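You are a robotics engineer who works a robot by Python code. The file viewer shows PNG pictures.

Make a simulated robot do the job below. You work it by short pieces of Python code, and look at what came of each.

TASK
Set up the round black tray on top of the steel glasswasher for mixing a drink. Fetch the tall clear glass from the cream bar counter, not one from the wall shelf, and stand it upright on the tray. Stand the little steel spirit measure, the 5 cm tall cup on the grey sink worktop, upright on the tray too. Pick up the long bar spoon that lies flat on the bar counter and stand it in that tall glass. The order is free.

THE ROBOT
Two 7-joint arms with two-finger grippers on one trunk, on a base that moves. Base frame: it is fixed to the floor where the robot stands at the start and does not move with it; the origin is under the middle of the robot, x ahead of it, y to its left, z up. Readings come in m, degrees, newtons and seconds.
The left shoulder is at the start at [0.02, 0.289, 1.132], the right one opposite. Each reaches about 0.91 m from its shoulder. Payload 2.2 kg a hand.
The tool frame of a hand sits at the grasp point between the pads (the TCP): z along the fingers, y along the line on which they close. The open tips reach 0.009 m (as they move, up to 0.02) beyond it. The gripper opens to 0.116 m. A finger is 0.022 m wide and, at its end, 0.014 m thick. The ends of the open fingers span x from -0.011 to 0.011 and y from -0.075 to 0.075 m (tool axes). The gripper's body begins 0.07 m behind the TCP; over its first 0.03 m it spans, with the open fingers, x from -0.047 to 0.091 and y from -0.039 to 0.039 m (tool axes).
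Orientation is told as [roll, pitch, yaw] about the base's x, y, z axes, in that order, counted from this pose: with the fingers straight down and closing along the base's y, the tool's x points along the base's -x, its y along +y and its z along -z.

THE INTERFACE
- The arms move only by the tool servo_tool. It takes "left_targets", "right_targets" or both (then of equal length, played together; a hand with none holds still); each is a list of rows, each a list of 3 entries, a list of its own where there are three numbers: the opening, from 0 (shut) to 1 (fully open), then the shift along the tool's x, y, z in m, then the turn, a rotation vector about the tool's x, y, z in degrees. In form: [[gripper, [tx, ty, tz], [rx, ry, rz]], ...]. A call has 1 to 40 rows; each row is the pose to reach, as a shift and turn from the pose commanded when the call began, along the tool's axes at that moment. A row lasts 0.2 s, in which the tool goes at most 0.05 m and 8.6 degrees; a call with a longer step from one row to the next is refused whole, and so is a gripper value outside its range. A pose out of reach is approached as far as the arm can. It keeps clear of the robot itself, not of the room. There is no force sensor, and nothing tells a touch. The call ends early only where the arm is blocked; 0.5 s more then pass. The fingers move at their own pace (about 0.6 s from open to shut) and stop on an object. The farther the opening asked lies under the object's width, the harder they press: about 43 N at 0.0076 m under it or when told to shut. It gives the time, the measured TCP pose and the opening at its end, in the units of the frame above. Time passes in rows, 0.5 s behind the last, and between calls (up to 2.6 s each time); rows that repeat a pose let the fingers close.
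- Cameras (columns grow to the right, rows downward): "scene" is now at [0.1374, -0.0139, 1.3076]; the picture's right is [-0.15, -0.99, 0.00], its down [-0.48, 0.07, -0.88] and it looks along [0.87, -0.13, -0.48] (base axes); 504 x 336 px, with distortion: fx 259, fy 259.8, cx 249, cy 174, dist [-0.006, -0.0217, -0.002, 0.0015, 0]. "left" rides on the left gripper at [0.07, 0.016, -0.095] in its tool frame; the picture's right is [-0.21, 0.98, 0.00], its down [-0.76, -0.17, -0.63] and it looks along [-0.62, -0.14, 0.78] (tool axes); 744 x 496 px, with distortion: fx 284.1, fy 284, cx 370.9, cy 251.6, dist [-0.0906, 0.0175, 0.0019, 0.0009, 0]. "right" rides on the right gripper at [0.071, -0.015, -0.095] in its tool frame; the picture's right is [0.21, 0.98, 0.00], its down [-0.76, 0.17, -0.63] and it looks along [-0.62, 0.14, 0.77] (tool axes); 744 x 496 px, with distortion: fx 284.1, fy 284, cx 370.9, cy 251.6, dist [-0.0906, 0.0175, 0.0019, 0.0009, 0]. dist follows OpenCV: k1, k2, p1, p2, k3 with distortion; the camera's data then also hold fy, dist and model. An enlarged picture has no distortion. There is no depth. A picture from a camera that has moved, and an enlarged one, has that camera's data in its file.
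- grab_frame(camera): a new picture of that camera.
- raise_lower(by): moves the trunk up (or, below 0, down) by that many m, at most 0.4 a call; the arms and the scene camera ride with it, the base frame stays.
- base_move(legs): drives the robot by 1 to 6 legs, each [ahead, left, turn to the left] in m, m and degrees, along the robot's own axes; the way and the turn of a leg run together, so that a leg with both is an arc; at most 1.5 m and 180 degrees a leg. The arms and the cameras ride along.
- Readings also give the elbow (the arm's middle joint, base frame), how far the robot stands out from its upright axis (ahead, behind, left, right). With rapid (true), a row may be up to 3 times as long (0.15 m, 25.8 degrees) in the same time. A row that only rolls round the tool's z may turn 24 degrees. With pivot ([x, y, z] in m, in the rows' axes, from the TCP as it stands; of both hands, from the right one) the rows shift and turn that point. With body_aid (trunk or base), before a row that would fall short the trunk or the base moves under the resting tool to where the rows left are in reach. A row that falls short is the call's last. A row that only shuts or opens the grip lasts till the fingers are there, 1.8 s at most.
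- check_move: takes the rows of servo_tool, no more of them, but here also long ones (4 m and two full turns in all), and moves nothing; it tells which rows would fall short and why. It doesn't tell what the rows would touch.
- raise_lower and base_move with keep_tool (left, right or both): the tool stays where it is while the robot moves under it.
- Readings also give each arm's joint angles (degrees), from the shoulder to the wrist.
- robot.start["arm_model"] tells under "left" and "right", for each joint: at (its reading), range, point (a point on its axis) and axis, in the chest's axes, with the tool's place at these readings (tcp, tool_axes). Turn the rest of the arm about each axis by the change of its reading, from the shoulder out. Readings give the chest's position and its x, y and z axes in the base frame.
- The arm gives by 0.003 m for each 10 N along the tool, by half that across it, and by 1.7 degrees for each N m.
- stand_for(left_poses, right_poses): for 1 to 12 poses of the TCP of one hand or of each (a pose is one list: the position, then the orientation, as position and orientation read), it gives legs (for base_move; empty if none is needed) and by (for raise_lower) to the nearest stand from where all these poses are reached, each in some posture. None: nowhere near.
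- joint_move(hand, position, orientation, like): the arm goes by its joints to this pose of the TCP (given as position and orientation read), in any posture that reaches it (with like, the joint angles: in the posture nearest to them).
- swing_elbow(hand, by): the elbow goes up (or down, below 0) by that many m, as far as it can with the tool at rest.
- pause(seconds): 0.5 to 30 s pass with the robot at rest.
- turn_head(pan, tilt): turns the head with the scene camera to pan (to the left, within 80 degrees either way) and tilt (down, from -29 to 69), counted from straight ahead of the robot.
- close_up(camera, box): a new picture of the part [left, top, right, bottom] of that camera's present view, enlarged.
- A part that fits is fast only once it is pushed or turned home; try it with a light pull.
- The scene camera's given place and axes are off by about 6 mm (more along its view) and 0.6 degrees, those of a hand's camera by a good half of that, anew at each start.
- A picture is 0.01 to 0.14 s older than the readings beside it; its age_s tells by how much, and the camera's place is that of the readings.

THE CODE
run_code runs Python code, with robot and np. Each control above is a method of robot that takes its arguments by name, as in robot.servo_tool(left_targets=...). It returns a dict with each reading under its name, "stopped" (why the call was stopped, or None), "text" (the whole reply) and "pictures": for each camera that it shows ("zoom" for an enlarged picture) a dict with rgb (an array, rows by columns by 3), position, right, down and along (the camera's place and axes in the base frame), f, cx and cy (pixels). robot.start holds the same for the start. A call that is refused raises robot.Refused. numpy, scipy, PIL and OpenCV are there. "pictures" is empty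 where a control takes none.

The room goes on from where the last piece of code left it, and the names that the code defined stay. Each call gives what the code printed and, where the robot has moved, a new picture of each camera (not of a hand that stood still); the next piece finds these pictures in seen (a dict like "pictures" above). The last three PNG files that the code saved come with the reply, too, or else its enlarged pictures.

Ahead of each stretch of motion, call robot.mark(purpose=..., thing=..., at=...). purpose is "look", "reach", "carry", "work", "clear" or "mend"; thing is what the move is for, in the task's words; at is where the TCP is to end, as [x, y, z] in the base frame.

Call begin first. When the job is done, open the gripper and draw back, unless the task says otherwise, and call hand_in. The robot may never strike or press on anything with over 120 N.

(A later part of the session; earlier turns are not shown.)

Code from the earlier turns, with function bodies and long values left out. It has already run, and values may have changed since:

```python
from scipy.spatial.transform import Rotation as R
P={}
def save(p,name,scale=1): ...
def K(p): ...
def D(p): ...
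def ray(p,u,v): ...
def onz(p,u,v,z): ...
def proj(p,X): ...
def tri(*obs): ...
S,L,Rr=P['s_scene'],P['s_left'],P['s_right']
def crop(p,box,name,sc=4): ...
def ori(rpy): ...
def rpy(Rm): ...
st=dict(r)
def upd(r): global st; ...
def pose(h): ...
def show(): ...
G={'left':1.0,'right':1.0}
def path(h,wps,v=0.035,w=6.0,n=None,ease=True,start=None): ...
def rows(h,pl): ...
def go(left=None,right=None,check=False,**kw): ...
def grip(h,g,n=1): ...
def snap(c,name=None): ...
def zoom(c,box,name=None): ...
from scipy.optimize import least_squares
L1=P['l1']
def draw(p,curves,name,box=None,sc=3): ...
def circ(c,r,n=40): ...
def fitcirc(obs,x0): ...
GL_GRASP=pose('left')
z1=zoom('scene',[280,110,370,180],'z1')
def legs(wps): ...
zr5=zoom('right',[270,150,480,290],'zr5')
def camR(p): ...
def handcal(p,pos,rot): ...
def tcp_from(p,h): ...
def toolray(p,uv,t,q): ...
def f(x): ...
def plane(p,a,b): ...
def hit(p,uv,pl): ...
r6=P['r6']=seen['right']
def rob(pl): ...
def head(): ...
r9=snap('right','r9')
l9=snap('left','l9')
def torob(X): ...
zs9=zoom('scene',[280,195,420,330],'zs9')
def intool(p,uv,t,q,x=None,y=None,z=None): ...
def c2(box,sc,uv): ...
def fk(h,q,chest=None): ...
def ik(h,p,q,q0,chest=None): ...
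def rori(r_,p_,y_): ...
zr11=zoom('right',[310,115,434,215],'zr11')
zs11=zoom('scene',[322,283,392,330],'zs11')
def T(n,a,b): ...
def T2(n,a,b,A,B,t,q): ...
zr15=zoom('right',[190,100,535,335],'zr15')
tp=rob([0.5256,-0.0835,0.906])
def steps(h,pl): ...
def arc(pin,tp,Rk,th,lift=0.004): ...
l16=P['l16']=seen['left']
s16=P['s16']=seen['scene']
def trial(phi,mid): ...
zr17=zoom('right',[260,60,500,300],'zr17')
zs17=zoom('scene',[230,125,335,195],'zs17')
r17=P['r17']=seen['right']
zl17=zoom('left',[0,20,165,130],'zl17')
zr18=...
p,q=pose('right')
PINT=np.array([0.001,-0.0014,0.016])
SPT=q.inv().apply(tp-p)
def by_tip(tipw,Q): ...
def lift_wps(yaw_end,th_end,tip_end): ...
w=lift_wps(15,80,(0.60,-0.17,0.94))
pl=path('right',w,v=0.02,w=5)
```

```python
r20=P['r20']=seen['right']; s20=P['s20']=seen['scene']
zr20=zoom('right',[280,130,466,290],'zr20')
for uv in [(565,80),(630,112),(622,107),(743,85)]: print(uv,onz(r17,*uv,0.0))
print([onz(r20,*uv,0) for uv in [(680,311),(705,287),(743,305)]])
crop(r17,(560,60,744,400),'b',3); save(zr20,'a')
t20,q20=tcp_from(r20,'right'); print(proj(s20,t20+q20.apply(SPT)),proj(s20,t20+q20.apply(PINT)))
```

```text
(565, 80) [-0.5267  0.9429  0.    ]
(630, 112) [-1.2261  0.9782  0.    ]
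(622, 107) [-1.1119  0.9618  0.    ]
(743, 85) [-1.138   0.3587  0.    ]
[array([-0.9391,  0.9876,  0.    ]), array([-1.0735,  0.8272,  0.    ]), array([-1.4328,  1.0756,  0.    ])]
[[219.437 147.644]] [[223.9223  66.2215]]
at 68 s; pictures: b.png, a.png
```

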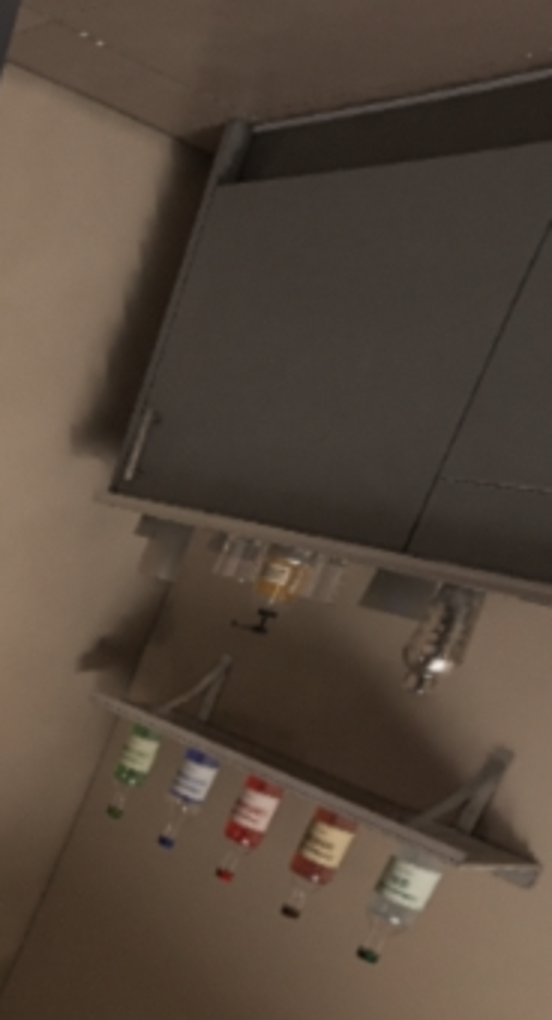

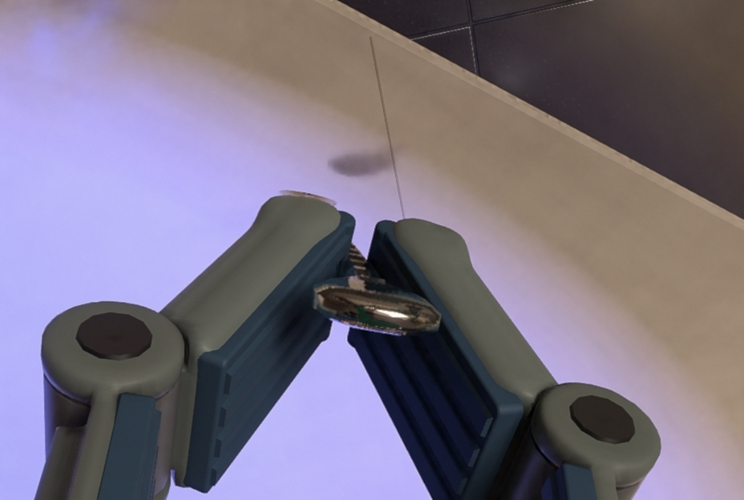

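```python
lg=legs([(0.15,-0.95,178)]); print(lg)
robot.mark(purpose='carry',thing='tall clear glass and long bar spoon to the tray',at=[-0.40,-0.75,1.2])
upd(robot.turn_head(pan=0,tilt=20))
upd(robot.base_move(legs=lg)); show()
```

```text
[[0.00688899776160729, 0.39134807536103994, 127.5]]
time_s 74.9
left_position [-0.3204, -1.1608, 1.3478]
left_orientation [-0.3, -29.8, 170.1]
left_finger_gap 0.0591
left_joint angles [170.2, 23.1, 32.1, 114.9, -46.2, -46.0, 40.4]
left_elbow [0.0465, -1.3764, 1.6121]
right_position [-0.4124, -0.7768, 1.1997]
right_orientation [0.1, 15.1, -165.0]
right_finger_gap 0.0029
right_joint angles [112.2, 20.8, 70.9, 69.8, -59.2, -100.3, 30.8]
right_elbow [-0.1983, -0.5688, 1.4046]
robot x, y, heading [0.152, -0.9572, -179.8]
stands out [0.675, 0.309, 0.497, 0.469]
chest position [0.1433, -0.9619, 1.2805]
trunk travel left (down, up) [-0.425, 0.065]
head pan, tilt [0.1, 20.1]
at 75 s; pictures: scene, right, left
```

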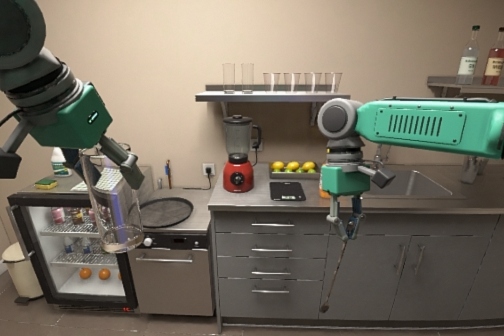

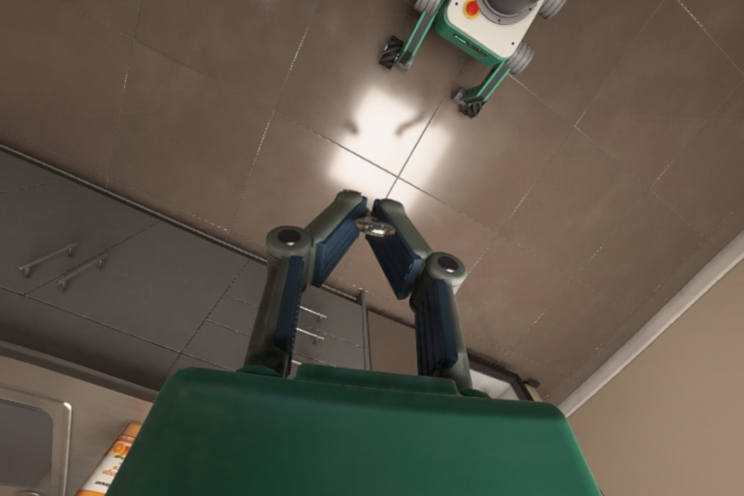

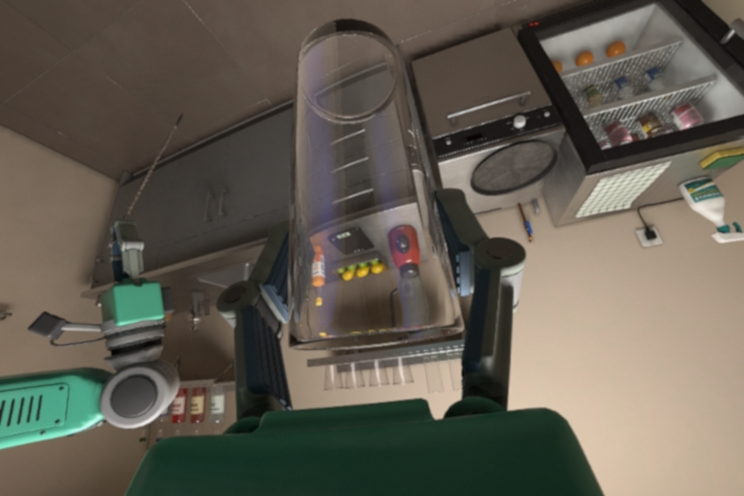

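```python
s21=P['s21']=seen['scene']; l21=P['l21']=seen['left']; r21=P['r21']=seen['right']
za=zoom('scene',[110,150,245,270],'za'); zb_=zoom('scene',[260,130,504,230],'zb_'); zc=zoom('left',[410,90,620,250],'zc')
save(za,'a',2); save(zb_,'b',2); save(zc,'c')
```

```text
at 75 s; pictures: a.png, b.png, c.png
```

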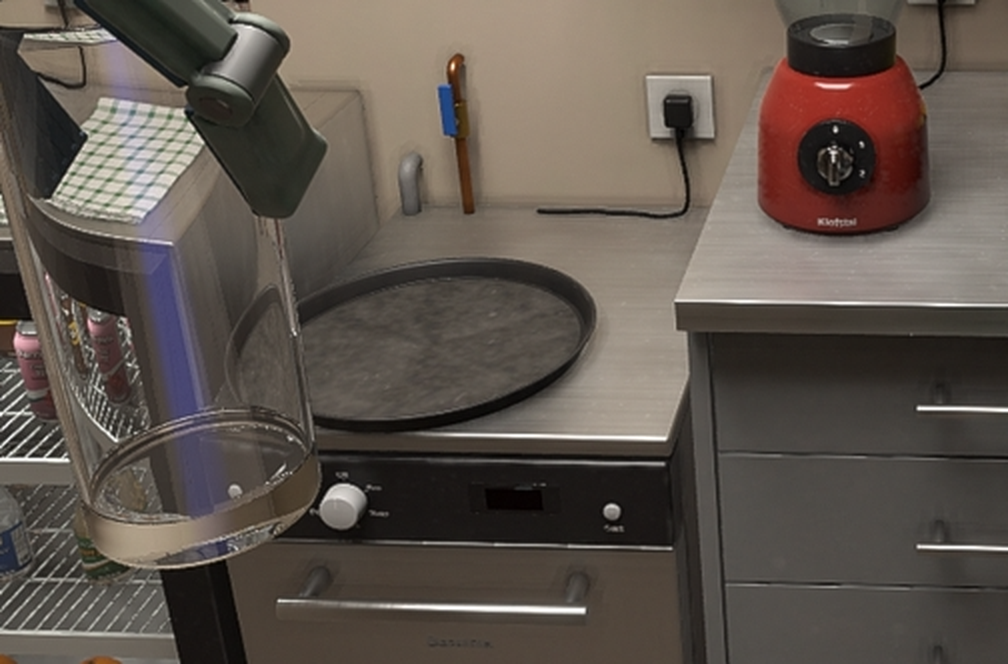

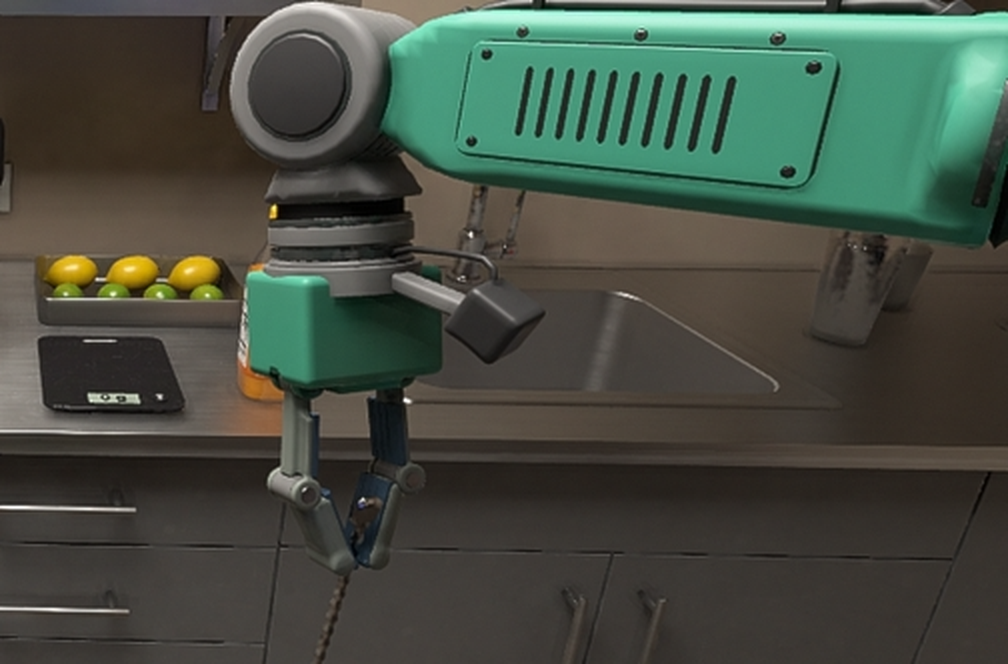

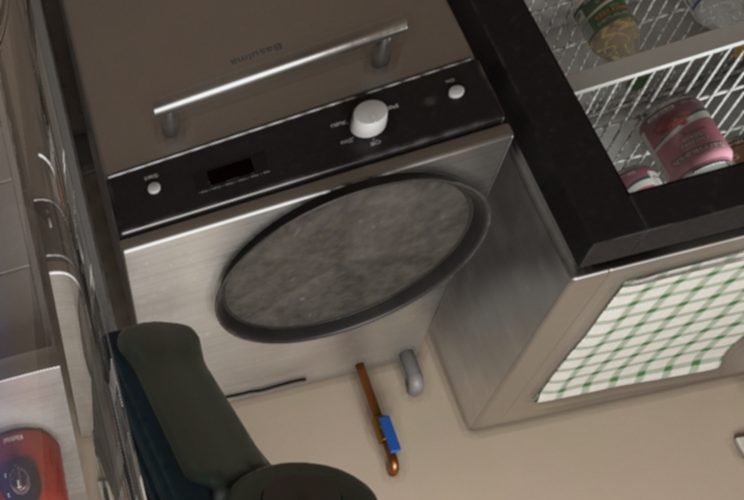

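```python
def T3(n,*o):
    X,e=tri(*o); print(n,X,np.round(e,4)); return X
T3('start btn',(za,611.5/2,512/2),(zc,153,188)); T3('gw corner R',(za,668/2,440/2),(zc,124,250)); T3('knob',(za,340/2,509/2),(zc,369,122)); T3('pipe foot',(za,469/2,212/2),(zc,361,365)); T3('cable end',(za,538/2,211/2),(zc,305,380))
T3('fridge back corner',(za,358/2,92/2),(zc,472,428)); T3('fridge front corner',(za,172/2,245/2),(zc,577,277))
print('wall y floor', [onz(s21,*uv,0) for uv in [(219,333),(215,326),(140,313),(400,331)]])
print('worktop corner',[onz(za,676/2,302/2,z) for z in (0.88,0.9,0.92)])
zg=0.72
for z in (0.70,0.72,0.74):
    print(z,onz(zc,124,250,z),onz(zc,513,138,z))
x,e=fitcirc([(za,[(597/2,310/2),(470/2,258/2),(226/2,365/2),(380/2,422/2),(550/2,372/2),(330/2,282/2)]),(zc,[(216,305),(290,342),(490,212),(410,174),(290,213),(410,298)])],[-1.3,-1.5,0.75,0.18]); print('tray rim',x,e)
draw(za,[circ(x[:3],x[3])],'a',None,2); draw(zc,[circ(x[:3],x[3])],'b',None,1)
for uv in [(196,97),(350,100)]: 
    o,d=ray(s21,*uv); print('shelf',o+d*(-1.5-o[0])/d[0])
```

```text
start btn [-1.1072 -1.2382  0.6755] [0.0067 0.0067]
gw corner R [-1.1332 -1.1864  0.7357] [0.0075 0.0075]
knob [-1.1126 -1.4923  0.676 ] [0.0045 0.0045]
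pipe foot [-1.6893 -1.5344  0.7211] [0.0087 0.0087]
cable end [-1.6587 -1.4352  0.7369] [0.0081 0.0081]
fridge back corner [-1.7371 -1.6766  0.8675] [0.0101 0.0101]
fridge front corner [-1.2273 -1.6677  0.8902] [0.0065 0.0065]
wall y floor [array([-1.1423, -1.1514,  0.    ]), array([-1.1908, -1.1823,  0.    ]), array([-1.2791, -1.6986,  0.    ]), array([-1.1545, -0.0214, -0.    ])]
worktop corner [array([-1.147 , -1.1706,  0.88  ]), array([-1.1081, -1.1635,  0.9   ]), array([-1.0692, -1.1565,  0.92  ])]
0.7 [-1.1702 -1.1887  0.7   ] [-1.188  -1.6552  0.7   ]
0.72 [-1.1428 -1.1889  0.72  ] [-1.1601 -1.6419  0.72  ]
0.74 [-1.1154 -1.189   0.74  ] [-1.1322 -1.6286  0.74  ]
tray rim [-1.1281 -1.4107  0.8533  0.1513] 0.018038340891305904
shelf [-1.5    -1.2672  1.3713]
shelf [-1.5    -0.4055  1.3573]
at 75 s; pictures: a.png, b.png
```

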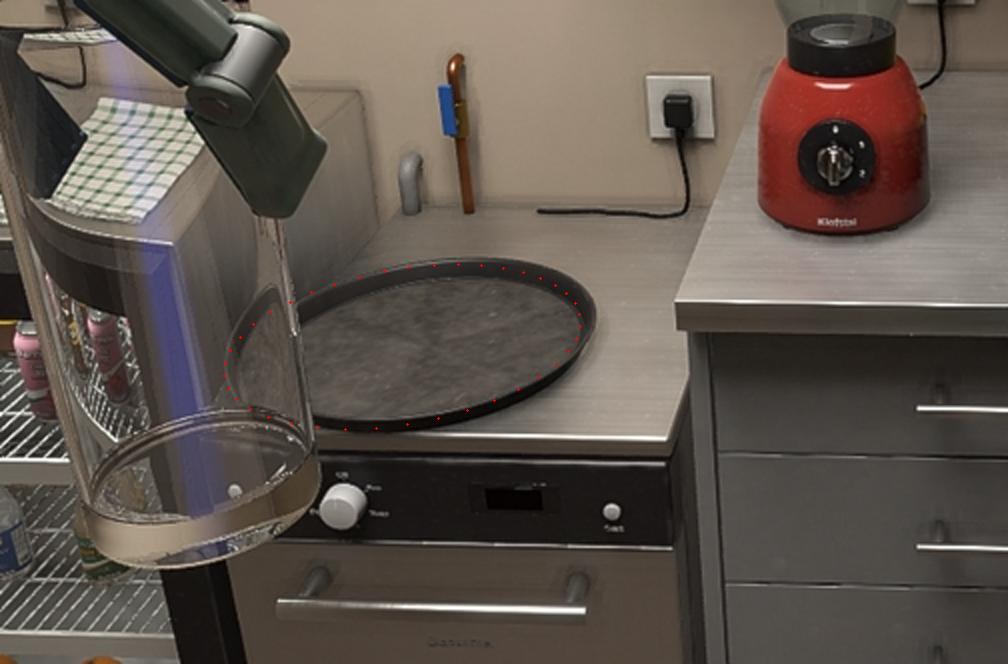

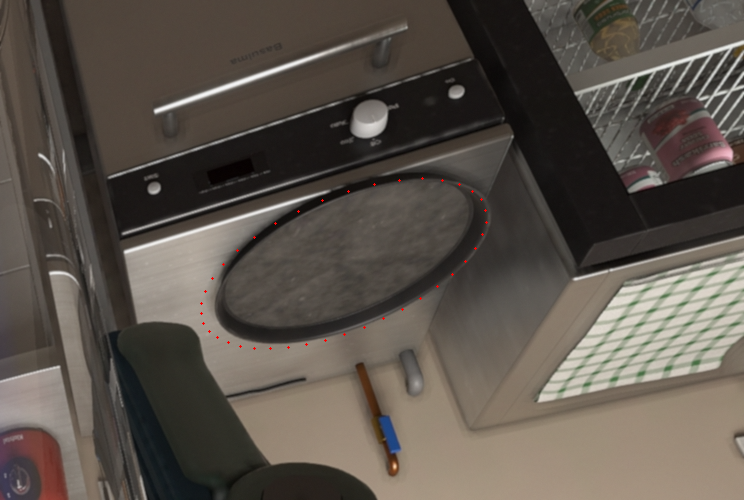

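```python
def fitc2(obs,z):
    pts=np.array([onz(p,*uv,z)[:2] for p,l in obs for uv in l]); s=least_squares(lambda x:np.linalg.norm(pts-x[:2],axis=1)-x[2],[*pts.mean(0),0.1]); return s.x,np.abs(s.fun).max()
oa=(za,[(597/2,310/2),(470/2,258/2),(226/2,365/2),(380/2,422/2),(550/2,372/2),(330/2,282/2)]); oc=(zc,[(216,305),(290,342),(490,212),(410,174),(290,213),(410,298)])
for z in (0.73,0.75,0.77): print(z,fitc2([oa],z),fitc2([oc],z))
print([torob(onz(r21,*uv,0.04)) for uv in [(390,70),(470,117),(380,60),(487,105)]])
ch=(np.array([-0.725,-1.53,1.28]),R.from_euler('z',180,degrees=True).as_matrix())
for h,pos,o in [('left',(-1.30,-1.48,0.85),(0,-30,180-25)),('right',(-1.27,-1.48,1.17),(0,17,180)),('right',(-1.27,-1.48,1.01),(0,17,180))]:
    qq,e=ik(h,np.array(pos),ori(o),np.array(st[h+'_joint angles']),ch); print(h,qq.round(0),e)
```

```text
0.73 (array([-1.3666, -1.4926,  0.1867]), np.float64(0.004282694159014111)) (array([-1.3228, -1.4686,  0.1782]), np.float64(0.008030307003742382))
0.75 (array([-1.3297, -1.4783,  0.1816]), np.float64(0.004167304312025388)) (array([-1.2895, -1.4604,  0.1729]), np.float64(0.00778857591066015))
0.77 (array([-1.2927, -1.464 ,  0.1766]), np.float64(0.004051914467745277)) (array([-1.2563, -1.4521,  0.1675]), np.float64(0.00754684481333312))
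[array([ 0.2759, -0.1712,  0.04  ]), array([0.2715, 0.2124, 0.04  ]), array([ 0.2627, -0.2226,  0.04  ]), array([0.1963, 0.2511, 0.04  ])]
left [  93.  -12.   35.   72. -111.  -26.   86.] 0.0030094058376966466
right [107.   5.  72.  58. -53. -97.  50.] 0.0002768402794275374
right [ 94.   4.  67.  59. -61. -84.  49.] 0.0002678621384927946
at 75 s; pictures: none, as the robot has not moved
```

```python
lg=legs([(-0.715,-1.52,180)]); print(lg)
robot.mark(purpose='carry',thing='tall clear glass',at=[-1.30,-1.48,0.85])
upd(robot.base_move(legs=lg)); upd(robot.turn_head(pan=-3,tilt=50)); show()
```

```text
[[0.8679813909585025, 0.5612862280761224, -0.20000000000004547]]
time_s 81.5
left_position [-1.1621, -1.7374, 1.3471]
left_orientation [-0.2, -29.8, 171.0]
left_finger_gap 0.0591
left_joint angles [170.3, 23.3, 32.0, 115.0, -46.2, -46.0, 40.4]
left_elbow [-0.792, -1.9482, 1.6127]
right_position [-1.2591, -1.3559, 1.1987]
right_orientation [0.2, 15.0, -164.1]
right_finger_gap 0.0029
right_joint angles [112.2, 20.7, 71.0, 69.8, -59.2, -100.2, 30.9]
right_elbow [-1.051, -1.1461, 1.4054]
robot x, y, heading [-0.6949, -1.5276, -178.9]
stands out [0.675, 0.304, 0.495, 0.471]
chest position [-0.7009, -1.5281, 1.2805]
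trunk travel left (down, up) [-0.425, 0.065]
head pan, tilt [-3.0, 50.1]
at 81 s; pictures: scene, right, left
```

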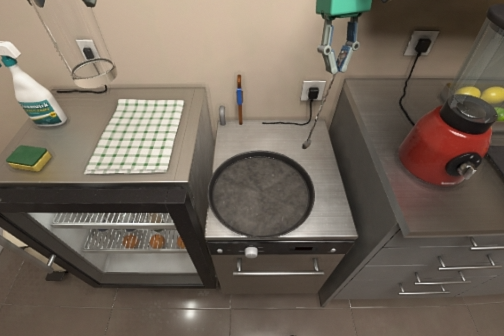

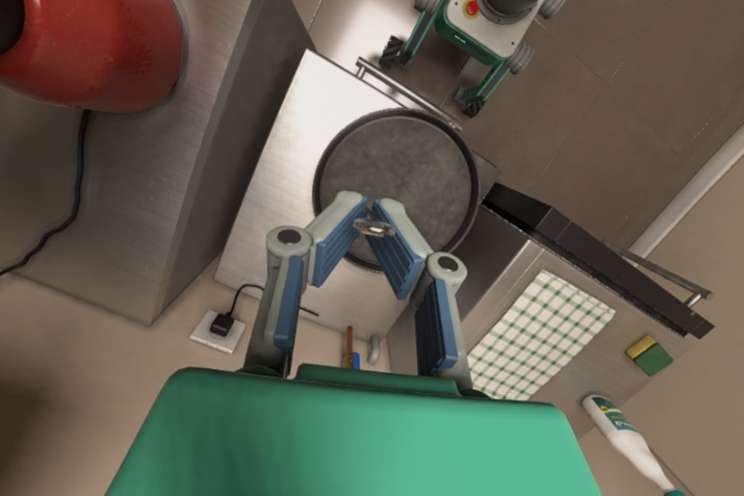

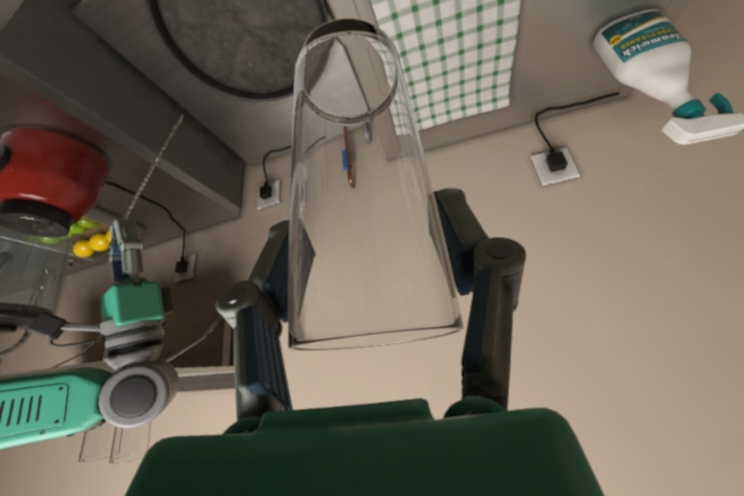

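```python
s22=P['s22']=seen['scene']; l22=P['l22']=seen['left']; r22=P['r22']=seen['right']
zs22=zoom('scene',[170,110,390,257],'zs22'); zr22=zoom('right',[190,35,620,330],'zr22'); zl22=zoom('left',[60,0,345,190],'zl22')
save(zs22,'a',2); save(zr22,'b',1.5); save(zl22,'c')
```

```text
at 81 s; pictures: a.png, b.png, c.png
```

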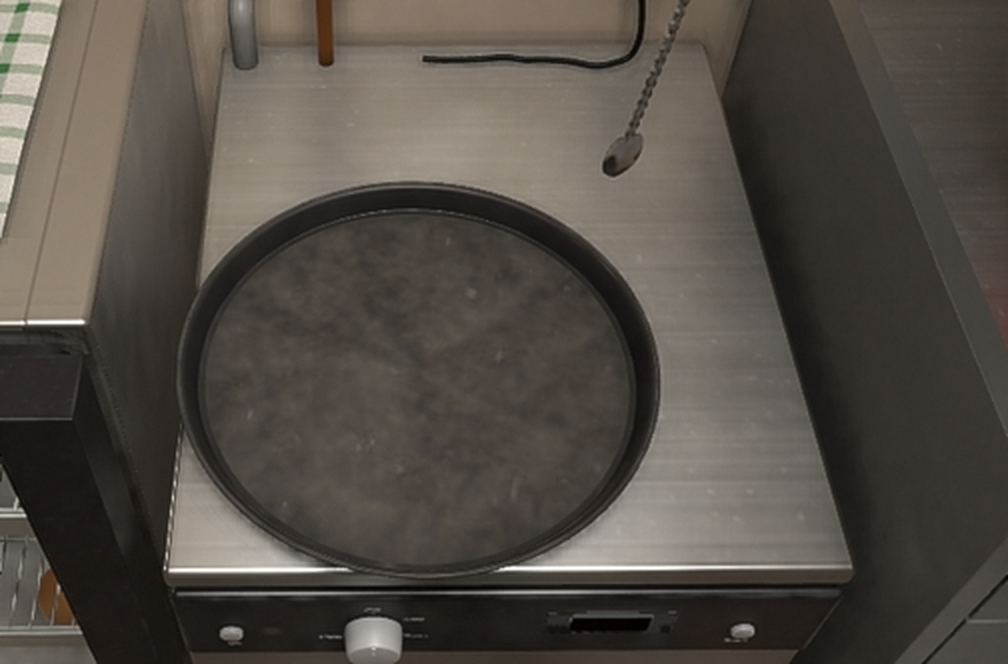

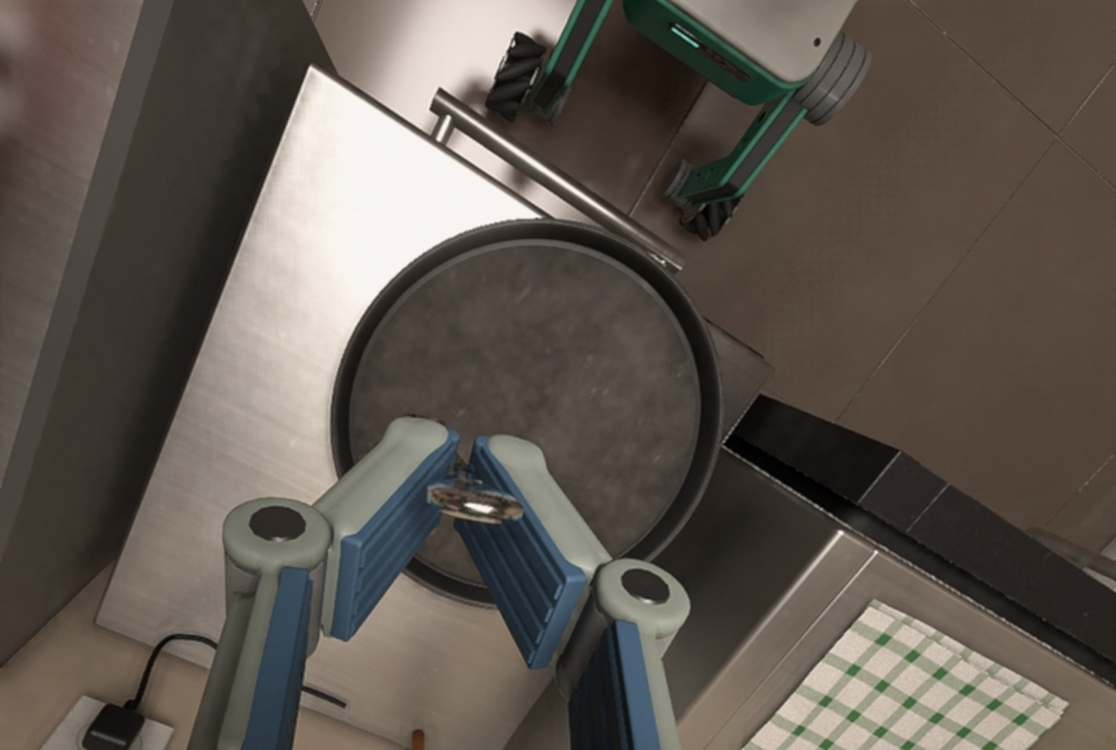

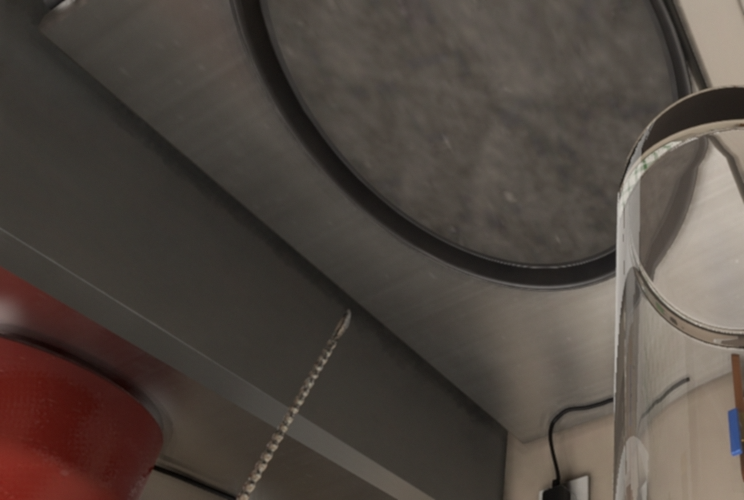

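```python
def sc(uv,k): return ((uv[0]+.5)/k-.5,(uv[1]+.5)/k-.5)
S_,R_,L_=0,1,2
tracks={
'knob':[(S_,P['zs4'],(353.5,53.5)),(R_,P['zr4'],(72,447)),(L_,P['zl4'],(465.5,468)),(S_,z1,(175,113)),(L_,L1,(317,289)),(R_,zr5,(296,426)),(R_,r6,(342,321))],
'neck':[(S_,P['zs4'],(160,265)),(R_,P['zr4'],(587,133)),(L_,P['zl4'],(335,148))],
'tip':[(S_,P['zs4'],(120,307)),(R_,P['zr4'],(686,74)),(L_,P['zl4'],(284,66))],
'corner':[(L_,L,(124,63)),(R_,Rr,(491,45))],
'knob2':[(R_,r9,(346,82)),(L_,l9,(165,181)),(S_,zs9,(178,37))],
'seam':[(S_,zs11,sc((145,156),1.5)),(R_,zr11,(573,463)),(L_,zl17,(669,249)),(R_,zr20,(371,37)),(R_,zr17,(428,206)),(R_,zr15,(282,324))],
'tip2':[(S_,zs11,sc((441,405),1.5)),(R_,zr11,(393,86))],
'padR':[(S_,zs11,sc((622,138),1.5)),(R_,zr11,(105,358))],
'knob3':[(R_,zr17,(378,108)),(R_,zr15,(315,461)),(L_,l16,(77,73)),(S_,zs17,(238,237)),(S_,s16,(280,174)),(R_,zr18,(381,312))],
'start':[(S_,za,sc((611.5,512),2)),(L_,zc,(153,188)),(S_,zs22,sc((742,632),2))],
'gwFR':[(S_,za,sc((668,440),2)),(L_,zc,(124,250)),(S_,zs22,sc((849,569),2)),(R_,zr22,sc((311,66),1.5)),(L_,zl22,(42,30))],
'cable':[(S_,za,sc((538,211),2)),(L_,zc,(305,380)),(S_,zs22,sc((423,59),2)),(R_,zr22,sc((346,706),1.5))],
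'gwBR':[(S_,zs22,sc((703,45),2)),(R_,zr22,sc((96,623),1.5)),(L_,zl22,(524,441))],
'speckA':[(S_,zs22,sc((471,293),2)),(L_,zl22,(508,197))],
'speckB':[(S_,zs22,sc((499,355),2)),(L_,zl22,(447,143))],
'speckC':[(S_,zs22,sc((372,442),2)),(R_,zr22,sc((603,362),1.5))],
'sptip':[(S_,zs22,sc((610,176),2)),(L_,zl22,(348,310))],
'fridge':[(S_,za,sc((172,245),2)),(L_,zc,(577,277)),(S_,zs22,sc((88,322),2)),(R_,zr22,sc((840,531),1.5))],
}
circs={'floor':[(S_,zs22,[sc(a,2) for a in [(415,209),(300,236),(204,380),(240,490),(634,385),(560,257),(590,500)]]),(R_,zr22,[sc(a,1.5) for a in [(530,240),(420,281),(351,400),(640,283),(699,400),(650,527),(460,578)]]),(L_,zl22,[(261,0),(300,105),(400,210),(530,267),(600,255),(652,0)])],
'rim':[(S_,zs22,[sc(a,2) for a in [(415,182),(177,380),(660,385),(420,578),(250,232),(590,245),(580,531)]]),(R_,zr22,[sc(a,1.5) for a in [(530,218),(331,410),(722,400),(400,270),(660,270),(470,603)]]),(L_,zl22,[(230,0),(290,133),(400,238),(540,289)])]}
def corr(p,x):
    C=camR(p); C2=C@R.from_rotvec(x[3:]).as_matrix(); q=dict(p); q['position']=p['position']+C@x[:3]; q['right'],q['down'],q['along']=C2.T; return q
def bundle(tracks,circs,c0):
    names=list(tracks); X0=np.array([tri(*[(p,*uv) for c,p,uv in tracks[n]])[0] for n in names])
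    def loc(p,uv): return camR(p).T@ray(p,*uv)[1]
    ob=[(c,i,np.array(p['position']),camR(p),loc(p,uv)) for i,n in enumerate(names) for c,p,uv in tracks[n]]
    cn=list(circs); oc=[(c,i,np.array(p['position']),camR(p),loc(p,uv)) for i,n in enumerate(cn) for c,p,l in circs[n] for uv in l]
    sig=np.array([[.006,.006,.01,.01,.01,.01],[.0035,.0035,.005,.006,.006,.006],[.0035,.0035,.005,.006,.006,.006]])
    def f(x):
        c=x[:18].reshape(3,6); X=x[18:18+3*len(names)].reshape(-1,3); Ci=x[18+3*len(names):].reshape(-1,4); Rs_=[R.from_rotvec(k[3:]).as_matrix() for k in c]
        o=list((c/sig).ravel())
        for k,i,pos,C,d in ob:
            O=pos+C@c[k,:3]; v=X[i]-O; o+=list(np.cross(v,C@Rs_[k]@d)/np.hypot(0.0015,0.004*np.linalg.norm(v)))
        for k,i,pos,C,d in oc:
            O=pos+C@c[k,:3]; dd=C@Rs_[k]@d; Y=O+dd*(Ci[i,2]-O[2])/dd[2]; o.append((np.linalg.norm(Y[:2]-Ci[i,:2])-Ci[i,3])/0.003)
        return np.array(o)
    s=least_squares(f,np.r_[np.zeros(18),X0.ravel(),np.ravel(c0)],loss='soft_l1'); x=s.x
    cov=np.sqrt(np.diag(np.linalg.pinv(s.jac.T@s.jac)))
    print('rms',np.sqrt(np.mean(s.fun**2)),'max',np.abs(s.fun).max()); print(x[:18].reshape(3,6))
    X=dict(zip(names,x[18:18+3*len(names)].reshape(-1,3))); Ci=dict(zip(cn,x[18+3*len(names):].reshape(-1,4)))
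    for i,n in enumerate(names): print(n,X[n],cov[18+3*i:21+3*i])
    print(Ci,cov[18+3*len(names):]); return x[:18].reshape(3,6),X,Ci
CC,XX,CI=bundle(tracks,circs,[[-1.31,-1.47,0.735,0.16],[-1.31,-1.47,0.755,0.178]])
```

```text
rms 0.41164028179618983 max 2.8289659177616606
[[ 0.0014  0.0006 -0.0115 -0.0102 -0.0038  0.0004]
 [ 0.0027  0.0004 -0.0045 -0.0045 -0.0027 -0.001 ]
 [ 0.0002 -0.0017  0.0009  0.0038  0.0028  0.0066]]
knob [ 1.123  -0.3387  0.9004] [0.0031 0.0015 0.0034]
neck [ 0.8797 -0.3783  0.9048] [0.0023 0.0022 0.0036]
tip [ 0.8441 -0.3868  0.9107] [0.0023 0.0022 0.0036]
corner [ 0.3448 -0.0721  0.8984] [0.0023 0.0022 0.0043]
knob2 [ 1.1057 -0.3838  0.8993] [0.0038 0.0026 0.0044]
seam [ 0.9138 -0.5316  0.8991] [0.0011 0.0013 0.0023]
tip2 [ 0.909  -0.5858  0.8985] [0.0026 0.0024 0.0068]
padR [ 0.9389 -0.5904  0.9403] [0.0048 0.0028 0.0084]
knob3 [ 0.9617 -0.646   0.8999] [0.0014 0.0021 0.0021]
start [-1.1373 -1.2511  0.6395] [0.0062 0.0037 0.0077]
gwFR [-1.1445 -1.1967  0.7173] [0.0028 0.003  0.0047]
cable [-1.6602 -1.4487  0.7252] [0.0094 0.0035 0.0099]
gwBR [-1.6746 -1.1845  0.7217] [0.0101 0.006  0.0119]
speckA [-1.3768 -1.4286  0.7312] [0.0077 0.005  0.0121]
speckB [-1.3186 -1.4128  0.7291] [0.0066 0.0049 0.0117]
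speckC [-1.2229 -1.5032  0.7589] [0.0038 0.0077 0.0132]
sptip [-1.292  -1.3689  0.9438] [0.0054 0.0048 0.0073]
fridge [-1.2412 -1.6827  0.879 ] [0.0032 0.0039 0.0053]
{'floor': array([-1.3081, -1.475 ,  0.7287,  0.1587]), 'rim': array([-1.3082, -1.4751,  0.7456,  0.1737])} [0.0025 0.0018 0.0049 0.0015 0.0025 0.0019 0.0047 0.0016]
at 81 s; pictures: none, as the robot has not moved
```

```python
GX=np.array([-1.303,-1.507,0.727+0.114]); RG=rori(0,-30,-18)
p,q=pose('left')
wp=[(np.array([-1.25,-1.57,1.13]),rori(0,-30,-15),0.48),(GX+[0,0,0.12],RG,0.48),(GX+[0,0,0.035],RG,0.48)]
pl=path('left',wp,v=0.035); steps('left',pl)
c=go(left=pl+[(GX,RG,0.48)],check=True)
if 'every row' in c['text']:
    robot.mark(purpose='carry',thing='tall clear glass',at=GX.tolist())
    go(left=pl); show()
```

```text
19 rows, max 0.0344 0.54
every row is in reach
time_s 86.3
left_position [-1.305, -1.5067, 0.876]
left_orientation [0.1, -30.0, 162.9]
left_finger_gap 0.0591
left_joint angles [98.6, -13.9, 30.8, 71.4, -102.2, -25.0, 88.4]
left_elbow [-1.0618, -1.7206, 1.3093]
right_position [-1.2597, -1.3556, 1.198]
right_orientation [0.3, 15.0, -164.0]
right_finger_gap 0.0029
right_joint angles [112.3, 20.8, 71.0, 70.2, -59.2, -100.2, 31.2]
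right_elbow [-1.0478, -1.1435, 1.4075]
robot x, y, heading [-0.6949, -1.5275, -178.9]
stands out [0.675, 0.304, 0.356, 0.474]
chest position [-0.7033, -1.5259, 1.2806]
trunk travel left (down, up) [-0.425, 0.065]
head pan, tilt [-3.0, 50.1]
at 86 s; pictures: scene, left
```

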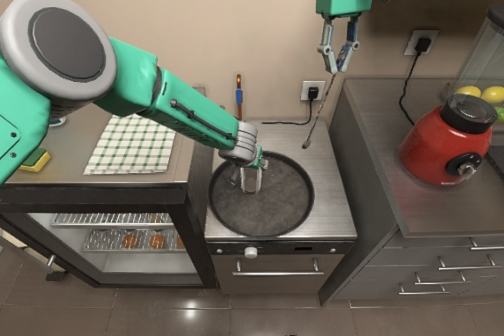

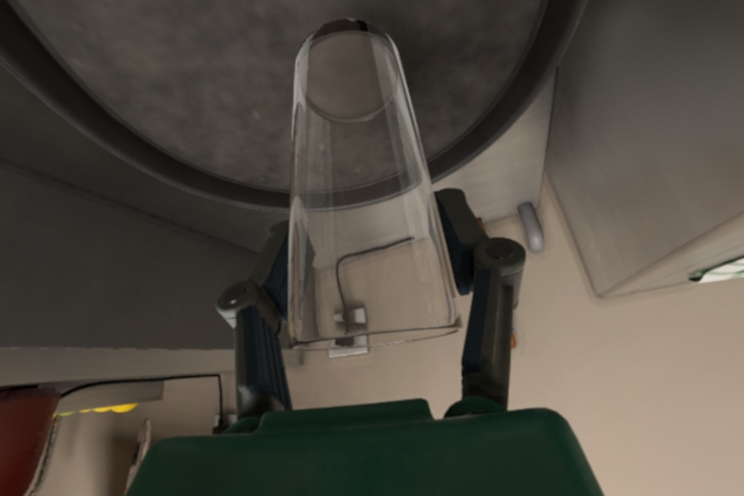

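```python
l23=P['l23']=seen['left']
im=l23['rgb'][:230].astype(float); im=np.clip(im*2.2,0,255).astype(np.uint8)
save(im[:,:310],'a',3); save(im[:,390:620],'b',3)
l23c=corr(l23,CC[2]); d=dict(l23c); d['rgb']=np.clip(l23['rgb']*2.0,0,255).astype(np.uint8)
draw(d,[circ(CI['floor'][:3],CI['floor'][3],90),circ(CI['rim'][:3],CI['rim'][3],90),np.array([XX['speckA'],XX['speckB'],XX['cable']])],'c',(0,0,620,300),2)
```

```text
at 86 s; pictures: a.png, b.png, c.png
```

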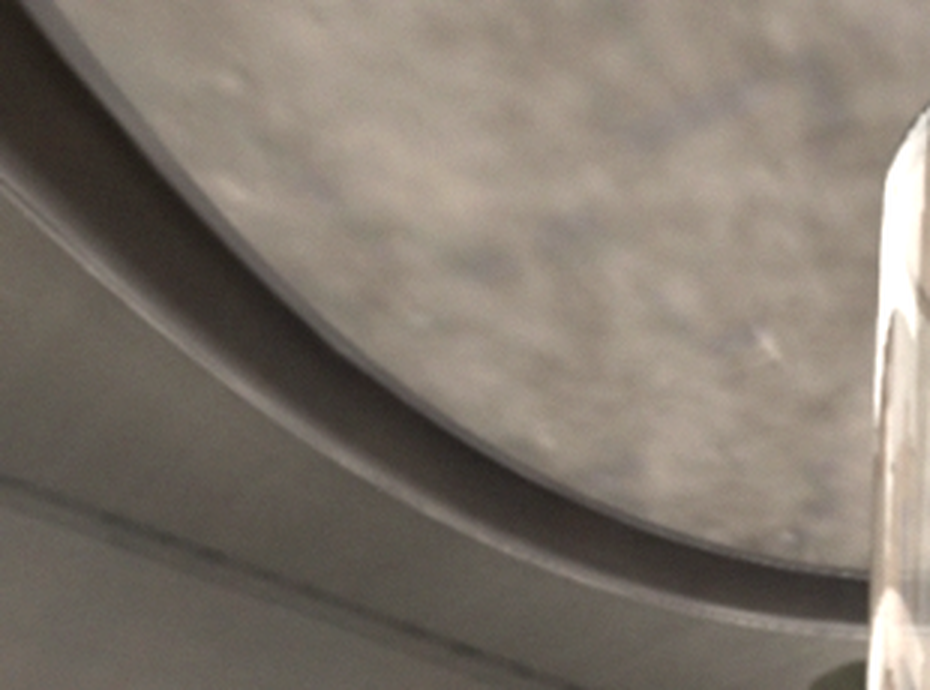

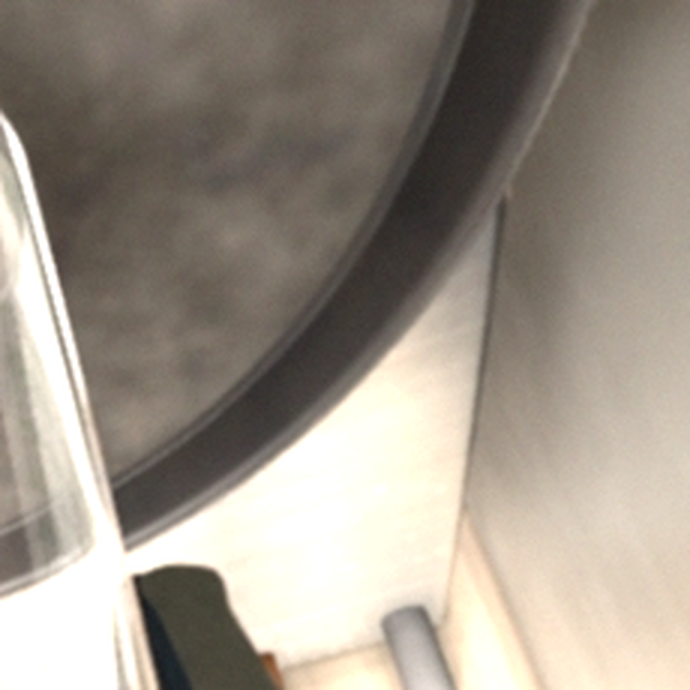

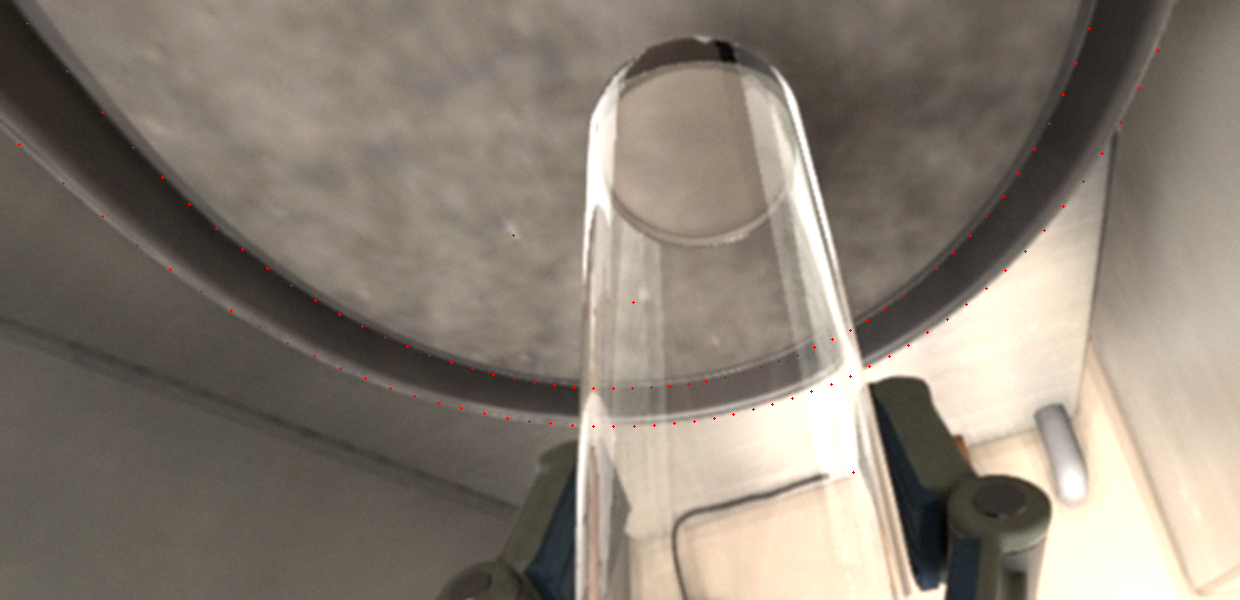

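```python
fa=lambda l:[sc(a,3) for a in l]; fb=lambda l:[(sc(a,3)[0]+390,sc(a,3)[1]) for a in l]
circs['floor'].append((L_,l23,fa([(20,0),(150,165),(330,347),(560,495),(850,578)])+fb([(472,0),(410,170),(300,335),(120,490)])))
circs['rim'].append((L_,l23,fa([(0,185),(200,365),(500,552),(850,638)])+fb([(590,0),(505,190),(350,395),(130,548)])))
tracks['speckB'].append((L_,l23,sc((768,346),3)))
CC,XX,CI=bundle(tracks,circs,[CI['floor'],CI['rim']])
# glass bottom relative to the camera: as at the grasp
print(P['l2']['position'],l23['position'],GL_GRASP[0],st['left_position'])
```

```text
rms 0.40565828756808214 max 2.8164394905341985
[[ 0.0014  0.0007 -0.0113 -0.0102 -0.0038  0.0005]
 [ 0.0027  0.0004 -0.0045 -0.0045 -0.0029 -0.001 ]
 [ 0.0004 -0.0015  0.0007  0.0039  0.0027  0.0066]]
knob [ 1.123  -0.3388  0.9004] [0.003  0.0015 0.0033]
neck [ 0.8797 -0.3784  0.9048] [0.0022 0.0022 0.0035]
tip [ 0.8441 -0.3868  0.9106] [0.0023 0.0022 0.0035]
corner [ 0.3448 -0.0722  0.8984] [0.0023 0.0022 0.0042]
knob2 [ 1.1057 -0.3838  0.8993] [0.0038 0.0026 0.0043]
seam [ 0.9138 -0.5316  0.8991] [0.0011 0.0013 0.0023]
tip2 [ 0.909  -0.5858  0.8985] [0.0026 0.0024 0.0068]
padR [ 0.9389 -0.5904  0.9404] [0.0048 0.0028 0.0084]
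knob3 [ 0.9617 -0.646   0.8999] [0.0013 0.0021 0.0021]
start [-1.1372 -1.2511  0.6396] [0.0062 0.0037 0.0076]
gwFR [-1.1444 -1.1967  0.7173] [0.0028 0.0029 0.0046]
cable [-1.6602 -1.4487  0.7253] [0.0093 0.0035 0.0096]
gwBR [-1.6747 -1.1843  0.7216] [0.0098 0.0059 0.0112]
speckA [-1.3769 -1.4285  0.731 ] [0.0077 0.005  0.0118]
speckB [-1.3188 -1.4123  0.7267] [0.0048 0.0048 0.0081]
speckC [-1.223  -1.5031  0.7589] [0.0037 0.0077 0.0131]
sptip [-1.292  -1.3688  0.9437] [0.0054 0.0048 0.0072]
fridge [-1.2412 -1.6827  0.8791] [0.0032 0.0039 0.0052]
{'floor': array([-1.3084, -1.475 ,  0.7285,  0.1588]), 'rim': array([-1.308 , -1.4748,  0.7459,  0.1734])} [0.0021 0.0016 0.0033 0.0013 0.0021 0.0017 0.0032 0.0013]
[0.4597 0.1514 1.0606] [-1.2055 -1.552   0.9222] [0.561  0.1096 1.0136] [-1.305, -1.5067, 0.876]
at 86 s; pictures: none, as the robot has not moved
```

```python
p,q=pose('left'); tg=np.array([p[0],p[1],0.840])
robot.mark(purpose='carry',thing='tall clear glass',at=tg.tolist())
pl=[(p+[0,0,-d],q,0.48) for d in (0.006,0.015,0.023,0.029,0.033,0.036)]
go(left=pl); print(st['left_position'],st['left_orientation'],st['left_finger_gap'])
l24=P['l24']=snap('left'); print(l24['position']-l23['position'])
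zs24=zoom('scene',[210,150,290,215],'zs24'); zl24=zoom('left',[240,0,460,146],'zl24'); zr24=zoom('right',[350,100,500,230],'zr24')
```

```text
[-1.3036, -1.5071, 0.8409] [0.1, -30.0, 163.0] 0.0591
[ 0.0011 -0.0011 -0.0343]
at 88 s; pictures: scene, left, 126_zoom.png, 127_zoom.png, 128_zoom.png
```

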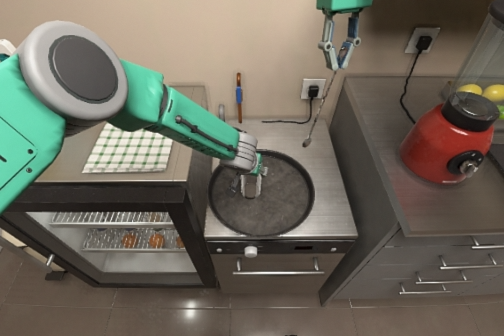

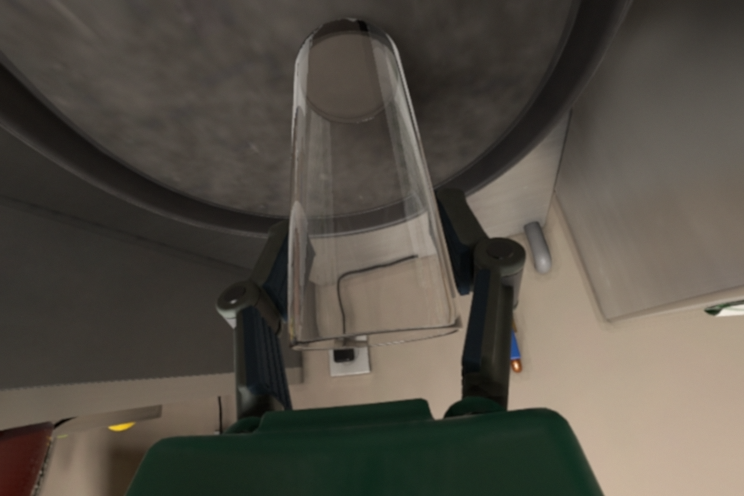

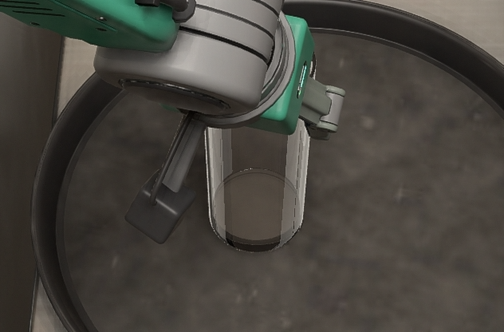

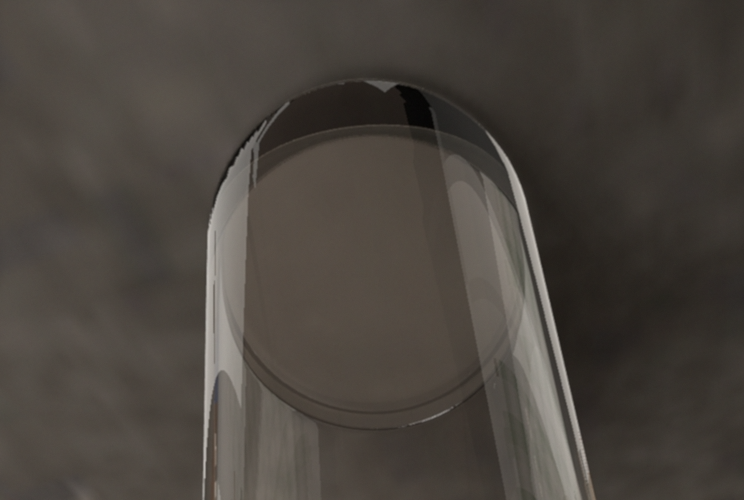

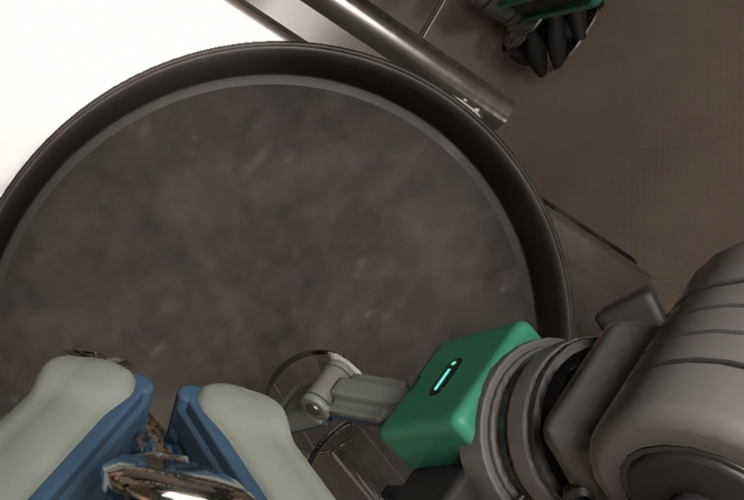

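```python
p,q=pose('left'); GPOS=p.copy()
rest=rob([0.46,0.17,1.07]); Rrest=rori(0,-22,-45)
pl=[(p,q,g) for g in (0.53,0.6,0.72,0.8,0.8)]
G['left']=0.8
pl+=path('left',[(p+q.apply([0,0,-0.10]),q,0.85),(rest,Rrest,1.0)],v=0.03); steps('left',pl)
c=go(left=pl,check=True)
if 'every row' in c['text']:
    robot.mark(purpose='clear',thing='tall clear glass',at=rest.tolist())
    go(left=pl); show()
```

```text
19 rows, max 0.0339 3.2
every row is in reach
time_s 93.6
left_position [-1.1491, -1.7036, 1.0686]
left_orientation [-0.3, -21.9, 135.9]
left_finger_gap 0.1143
left_joint angles [138.9, 20.5, 26.5, 124.3, -78.7, -17.8, 34.0]
left_elbow [-0.9546, -1.9385, 1.5175]
right_position [-1.2587, -1.3556, 1.1989]
right_orientation [0.2, 15.0, -164.0]
right_finger_gap 0.0029
right_joint angles [112.5, 20.7, 71.4, 69.5, -59.1, -101.0, 30.9]
right_elbow [-1.0531, -1.1464, 1.398]
robot x, y, heading [-0.6949, -1.5275, -178.9]
stands out [0.675, 0.304, 0.478, 0.471]
chest position [-0.7018, -1.5283, 1.2751]
trunk travel left (down, up) [-0.419, 0.071]
head pan, tilt [-3.0, 50.1]
at 94 s; pictures: scene, left
```

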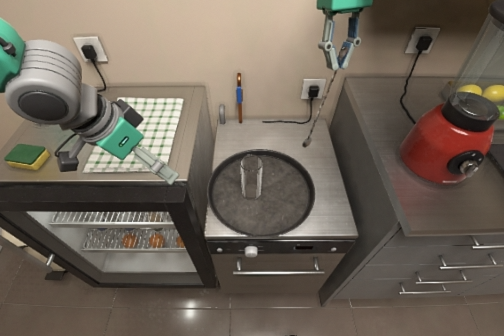

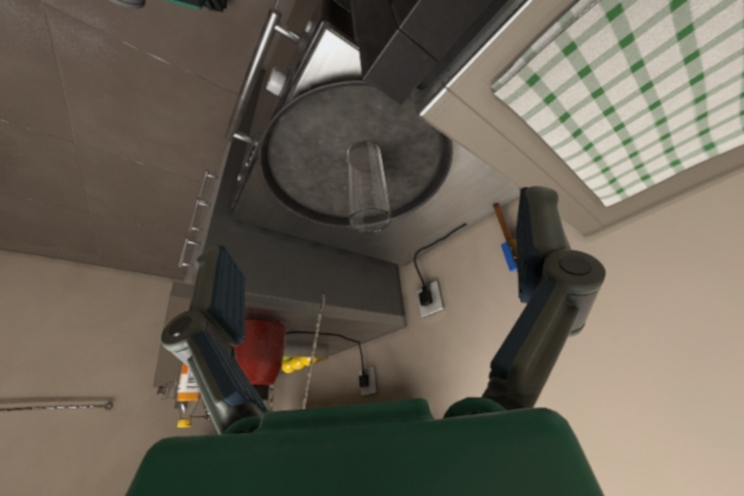

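```python
s25=P['s25']=seen['scene']; l25=P['l25']=seen['left']; r25=snap('right','r25')
zs25=zoom('scene',[215,120,335,205],'zs25'); zl25=zoom('left',[280,130,440,340],'zl25'); zr25=zoom('right',[320,165,480,275],'zr25')
save(zs25,'a',2); save(zl25,'b',1.5); save(zr25,'c')
for p_,uv,c_ in [(L1,(358.75,98.25),(0.5623,0.1083)),(L1,(358.5,31.3),(0.5623,0.1083)),(L1,(358.5,34.5),(0.5623,0.1083))]:
    print([ (z,round(float(np.linalg.norm(onz(p_,*uv,z)[:2]-c_)),4)) for z in (0.9,0.905,0.91,0.915,0.92)])
print([[ (z,round(float(np.linalg.norm(onz(zl24,*uv,0.7295+z)[:2]-GPOS[:2])),4)) for z in (0,0.005,0.01,0.015,0.02)] for uv in [(372,79),(372,124),(372,430),(372,413)]])
```

```text
[(0.9, 0.0372), (0.905, 0.0331), (0.91, 0.029), (0.915, 0.0249), (0.92, 0.0208)]
[(0.9, 0.0274), (0.905, 0.0301), (0.91, 0.0329), (0.915, 0.0356), (0.92, 0.0384)]
[(0.9, 0.0248), (0.905, 0.0276), (0.91, 0.0305), (0.915, 0.0333), (0.92, 0.0361)]
[[(0, 0.0273), (0.005, 0.0299), (0.01, 0.0325), (0.015, 0.0351), (0.02, 0.0377)], [(0, 0.021), (0.005, 0.0238), (0.01, 0.0266), (0.015, 0.0294), (0.02, 0.0321)], [(0, 0.043), (0.005, 0.0382), (0.01, 0.0335), (0.015, 0.0288), (0.02, 0.0241)], [(0, 0.0381), (0.005, 0.0335), (0.01, 0.0289), (0.015, 0.0243), (0.02, 0.0198)]]
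at 94 s; pictures: a.png, b.png, c.png
```

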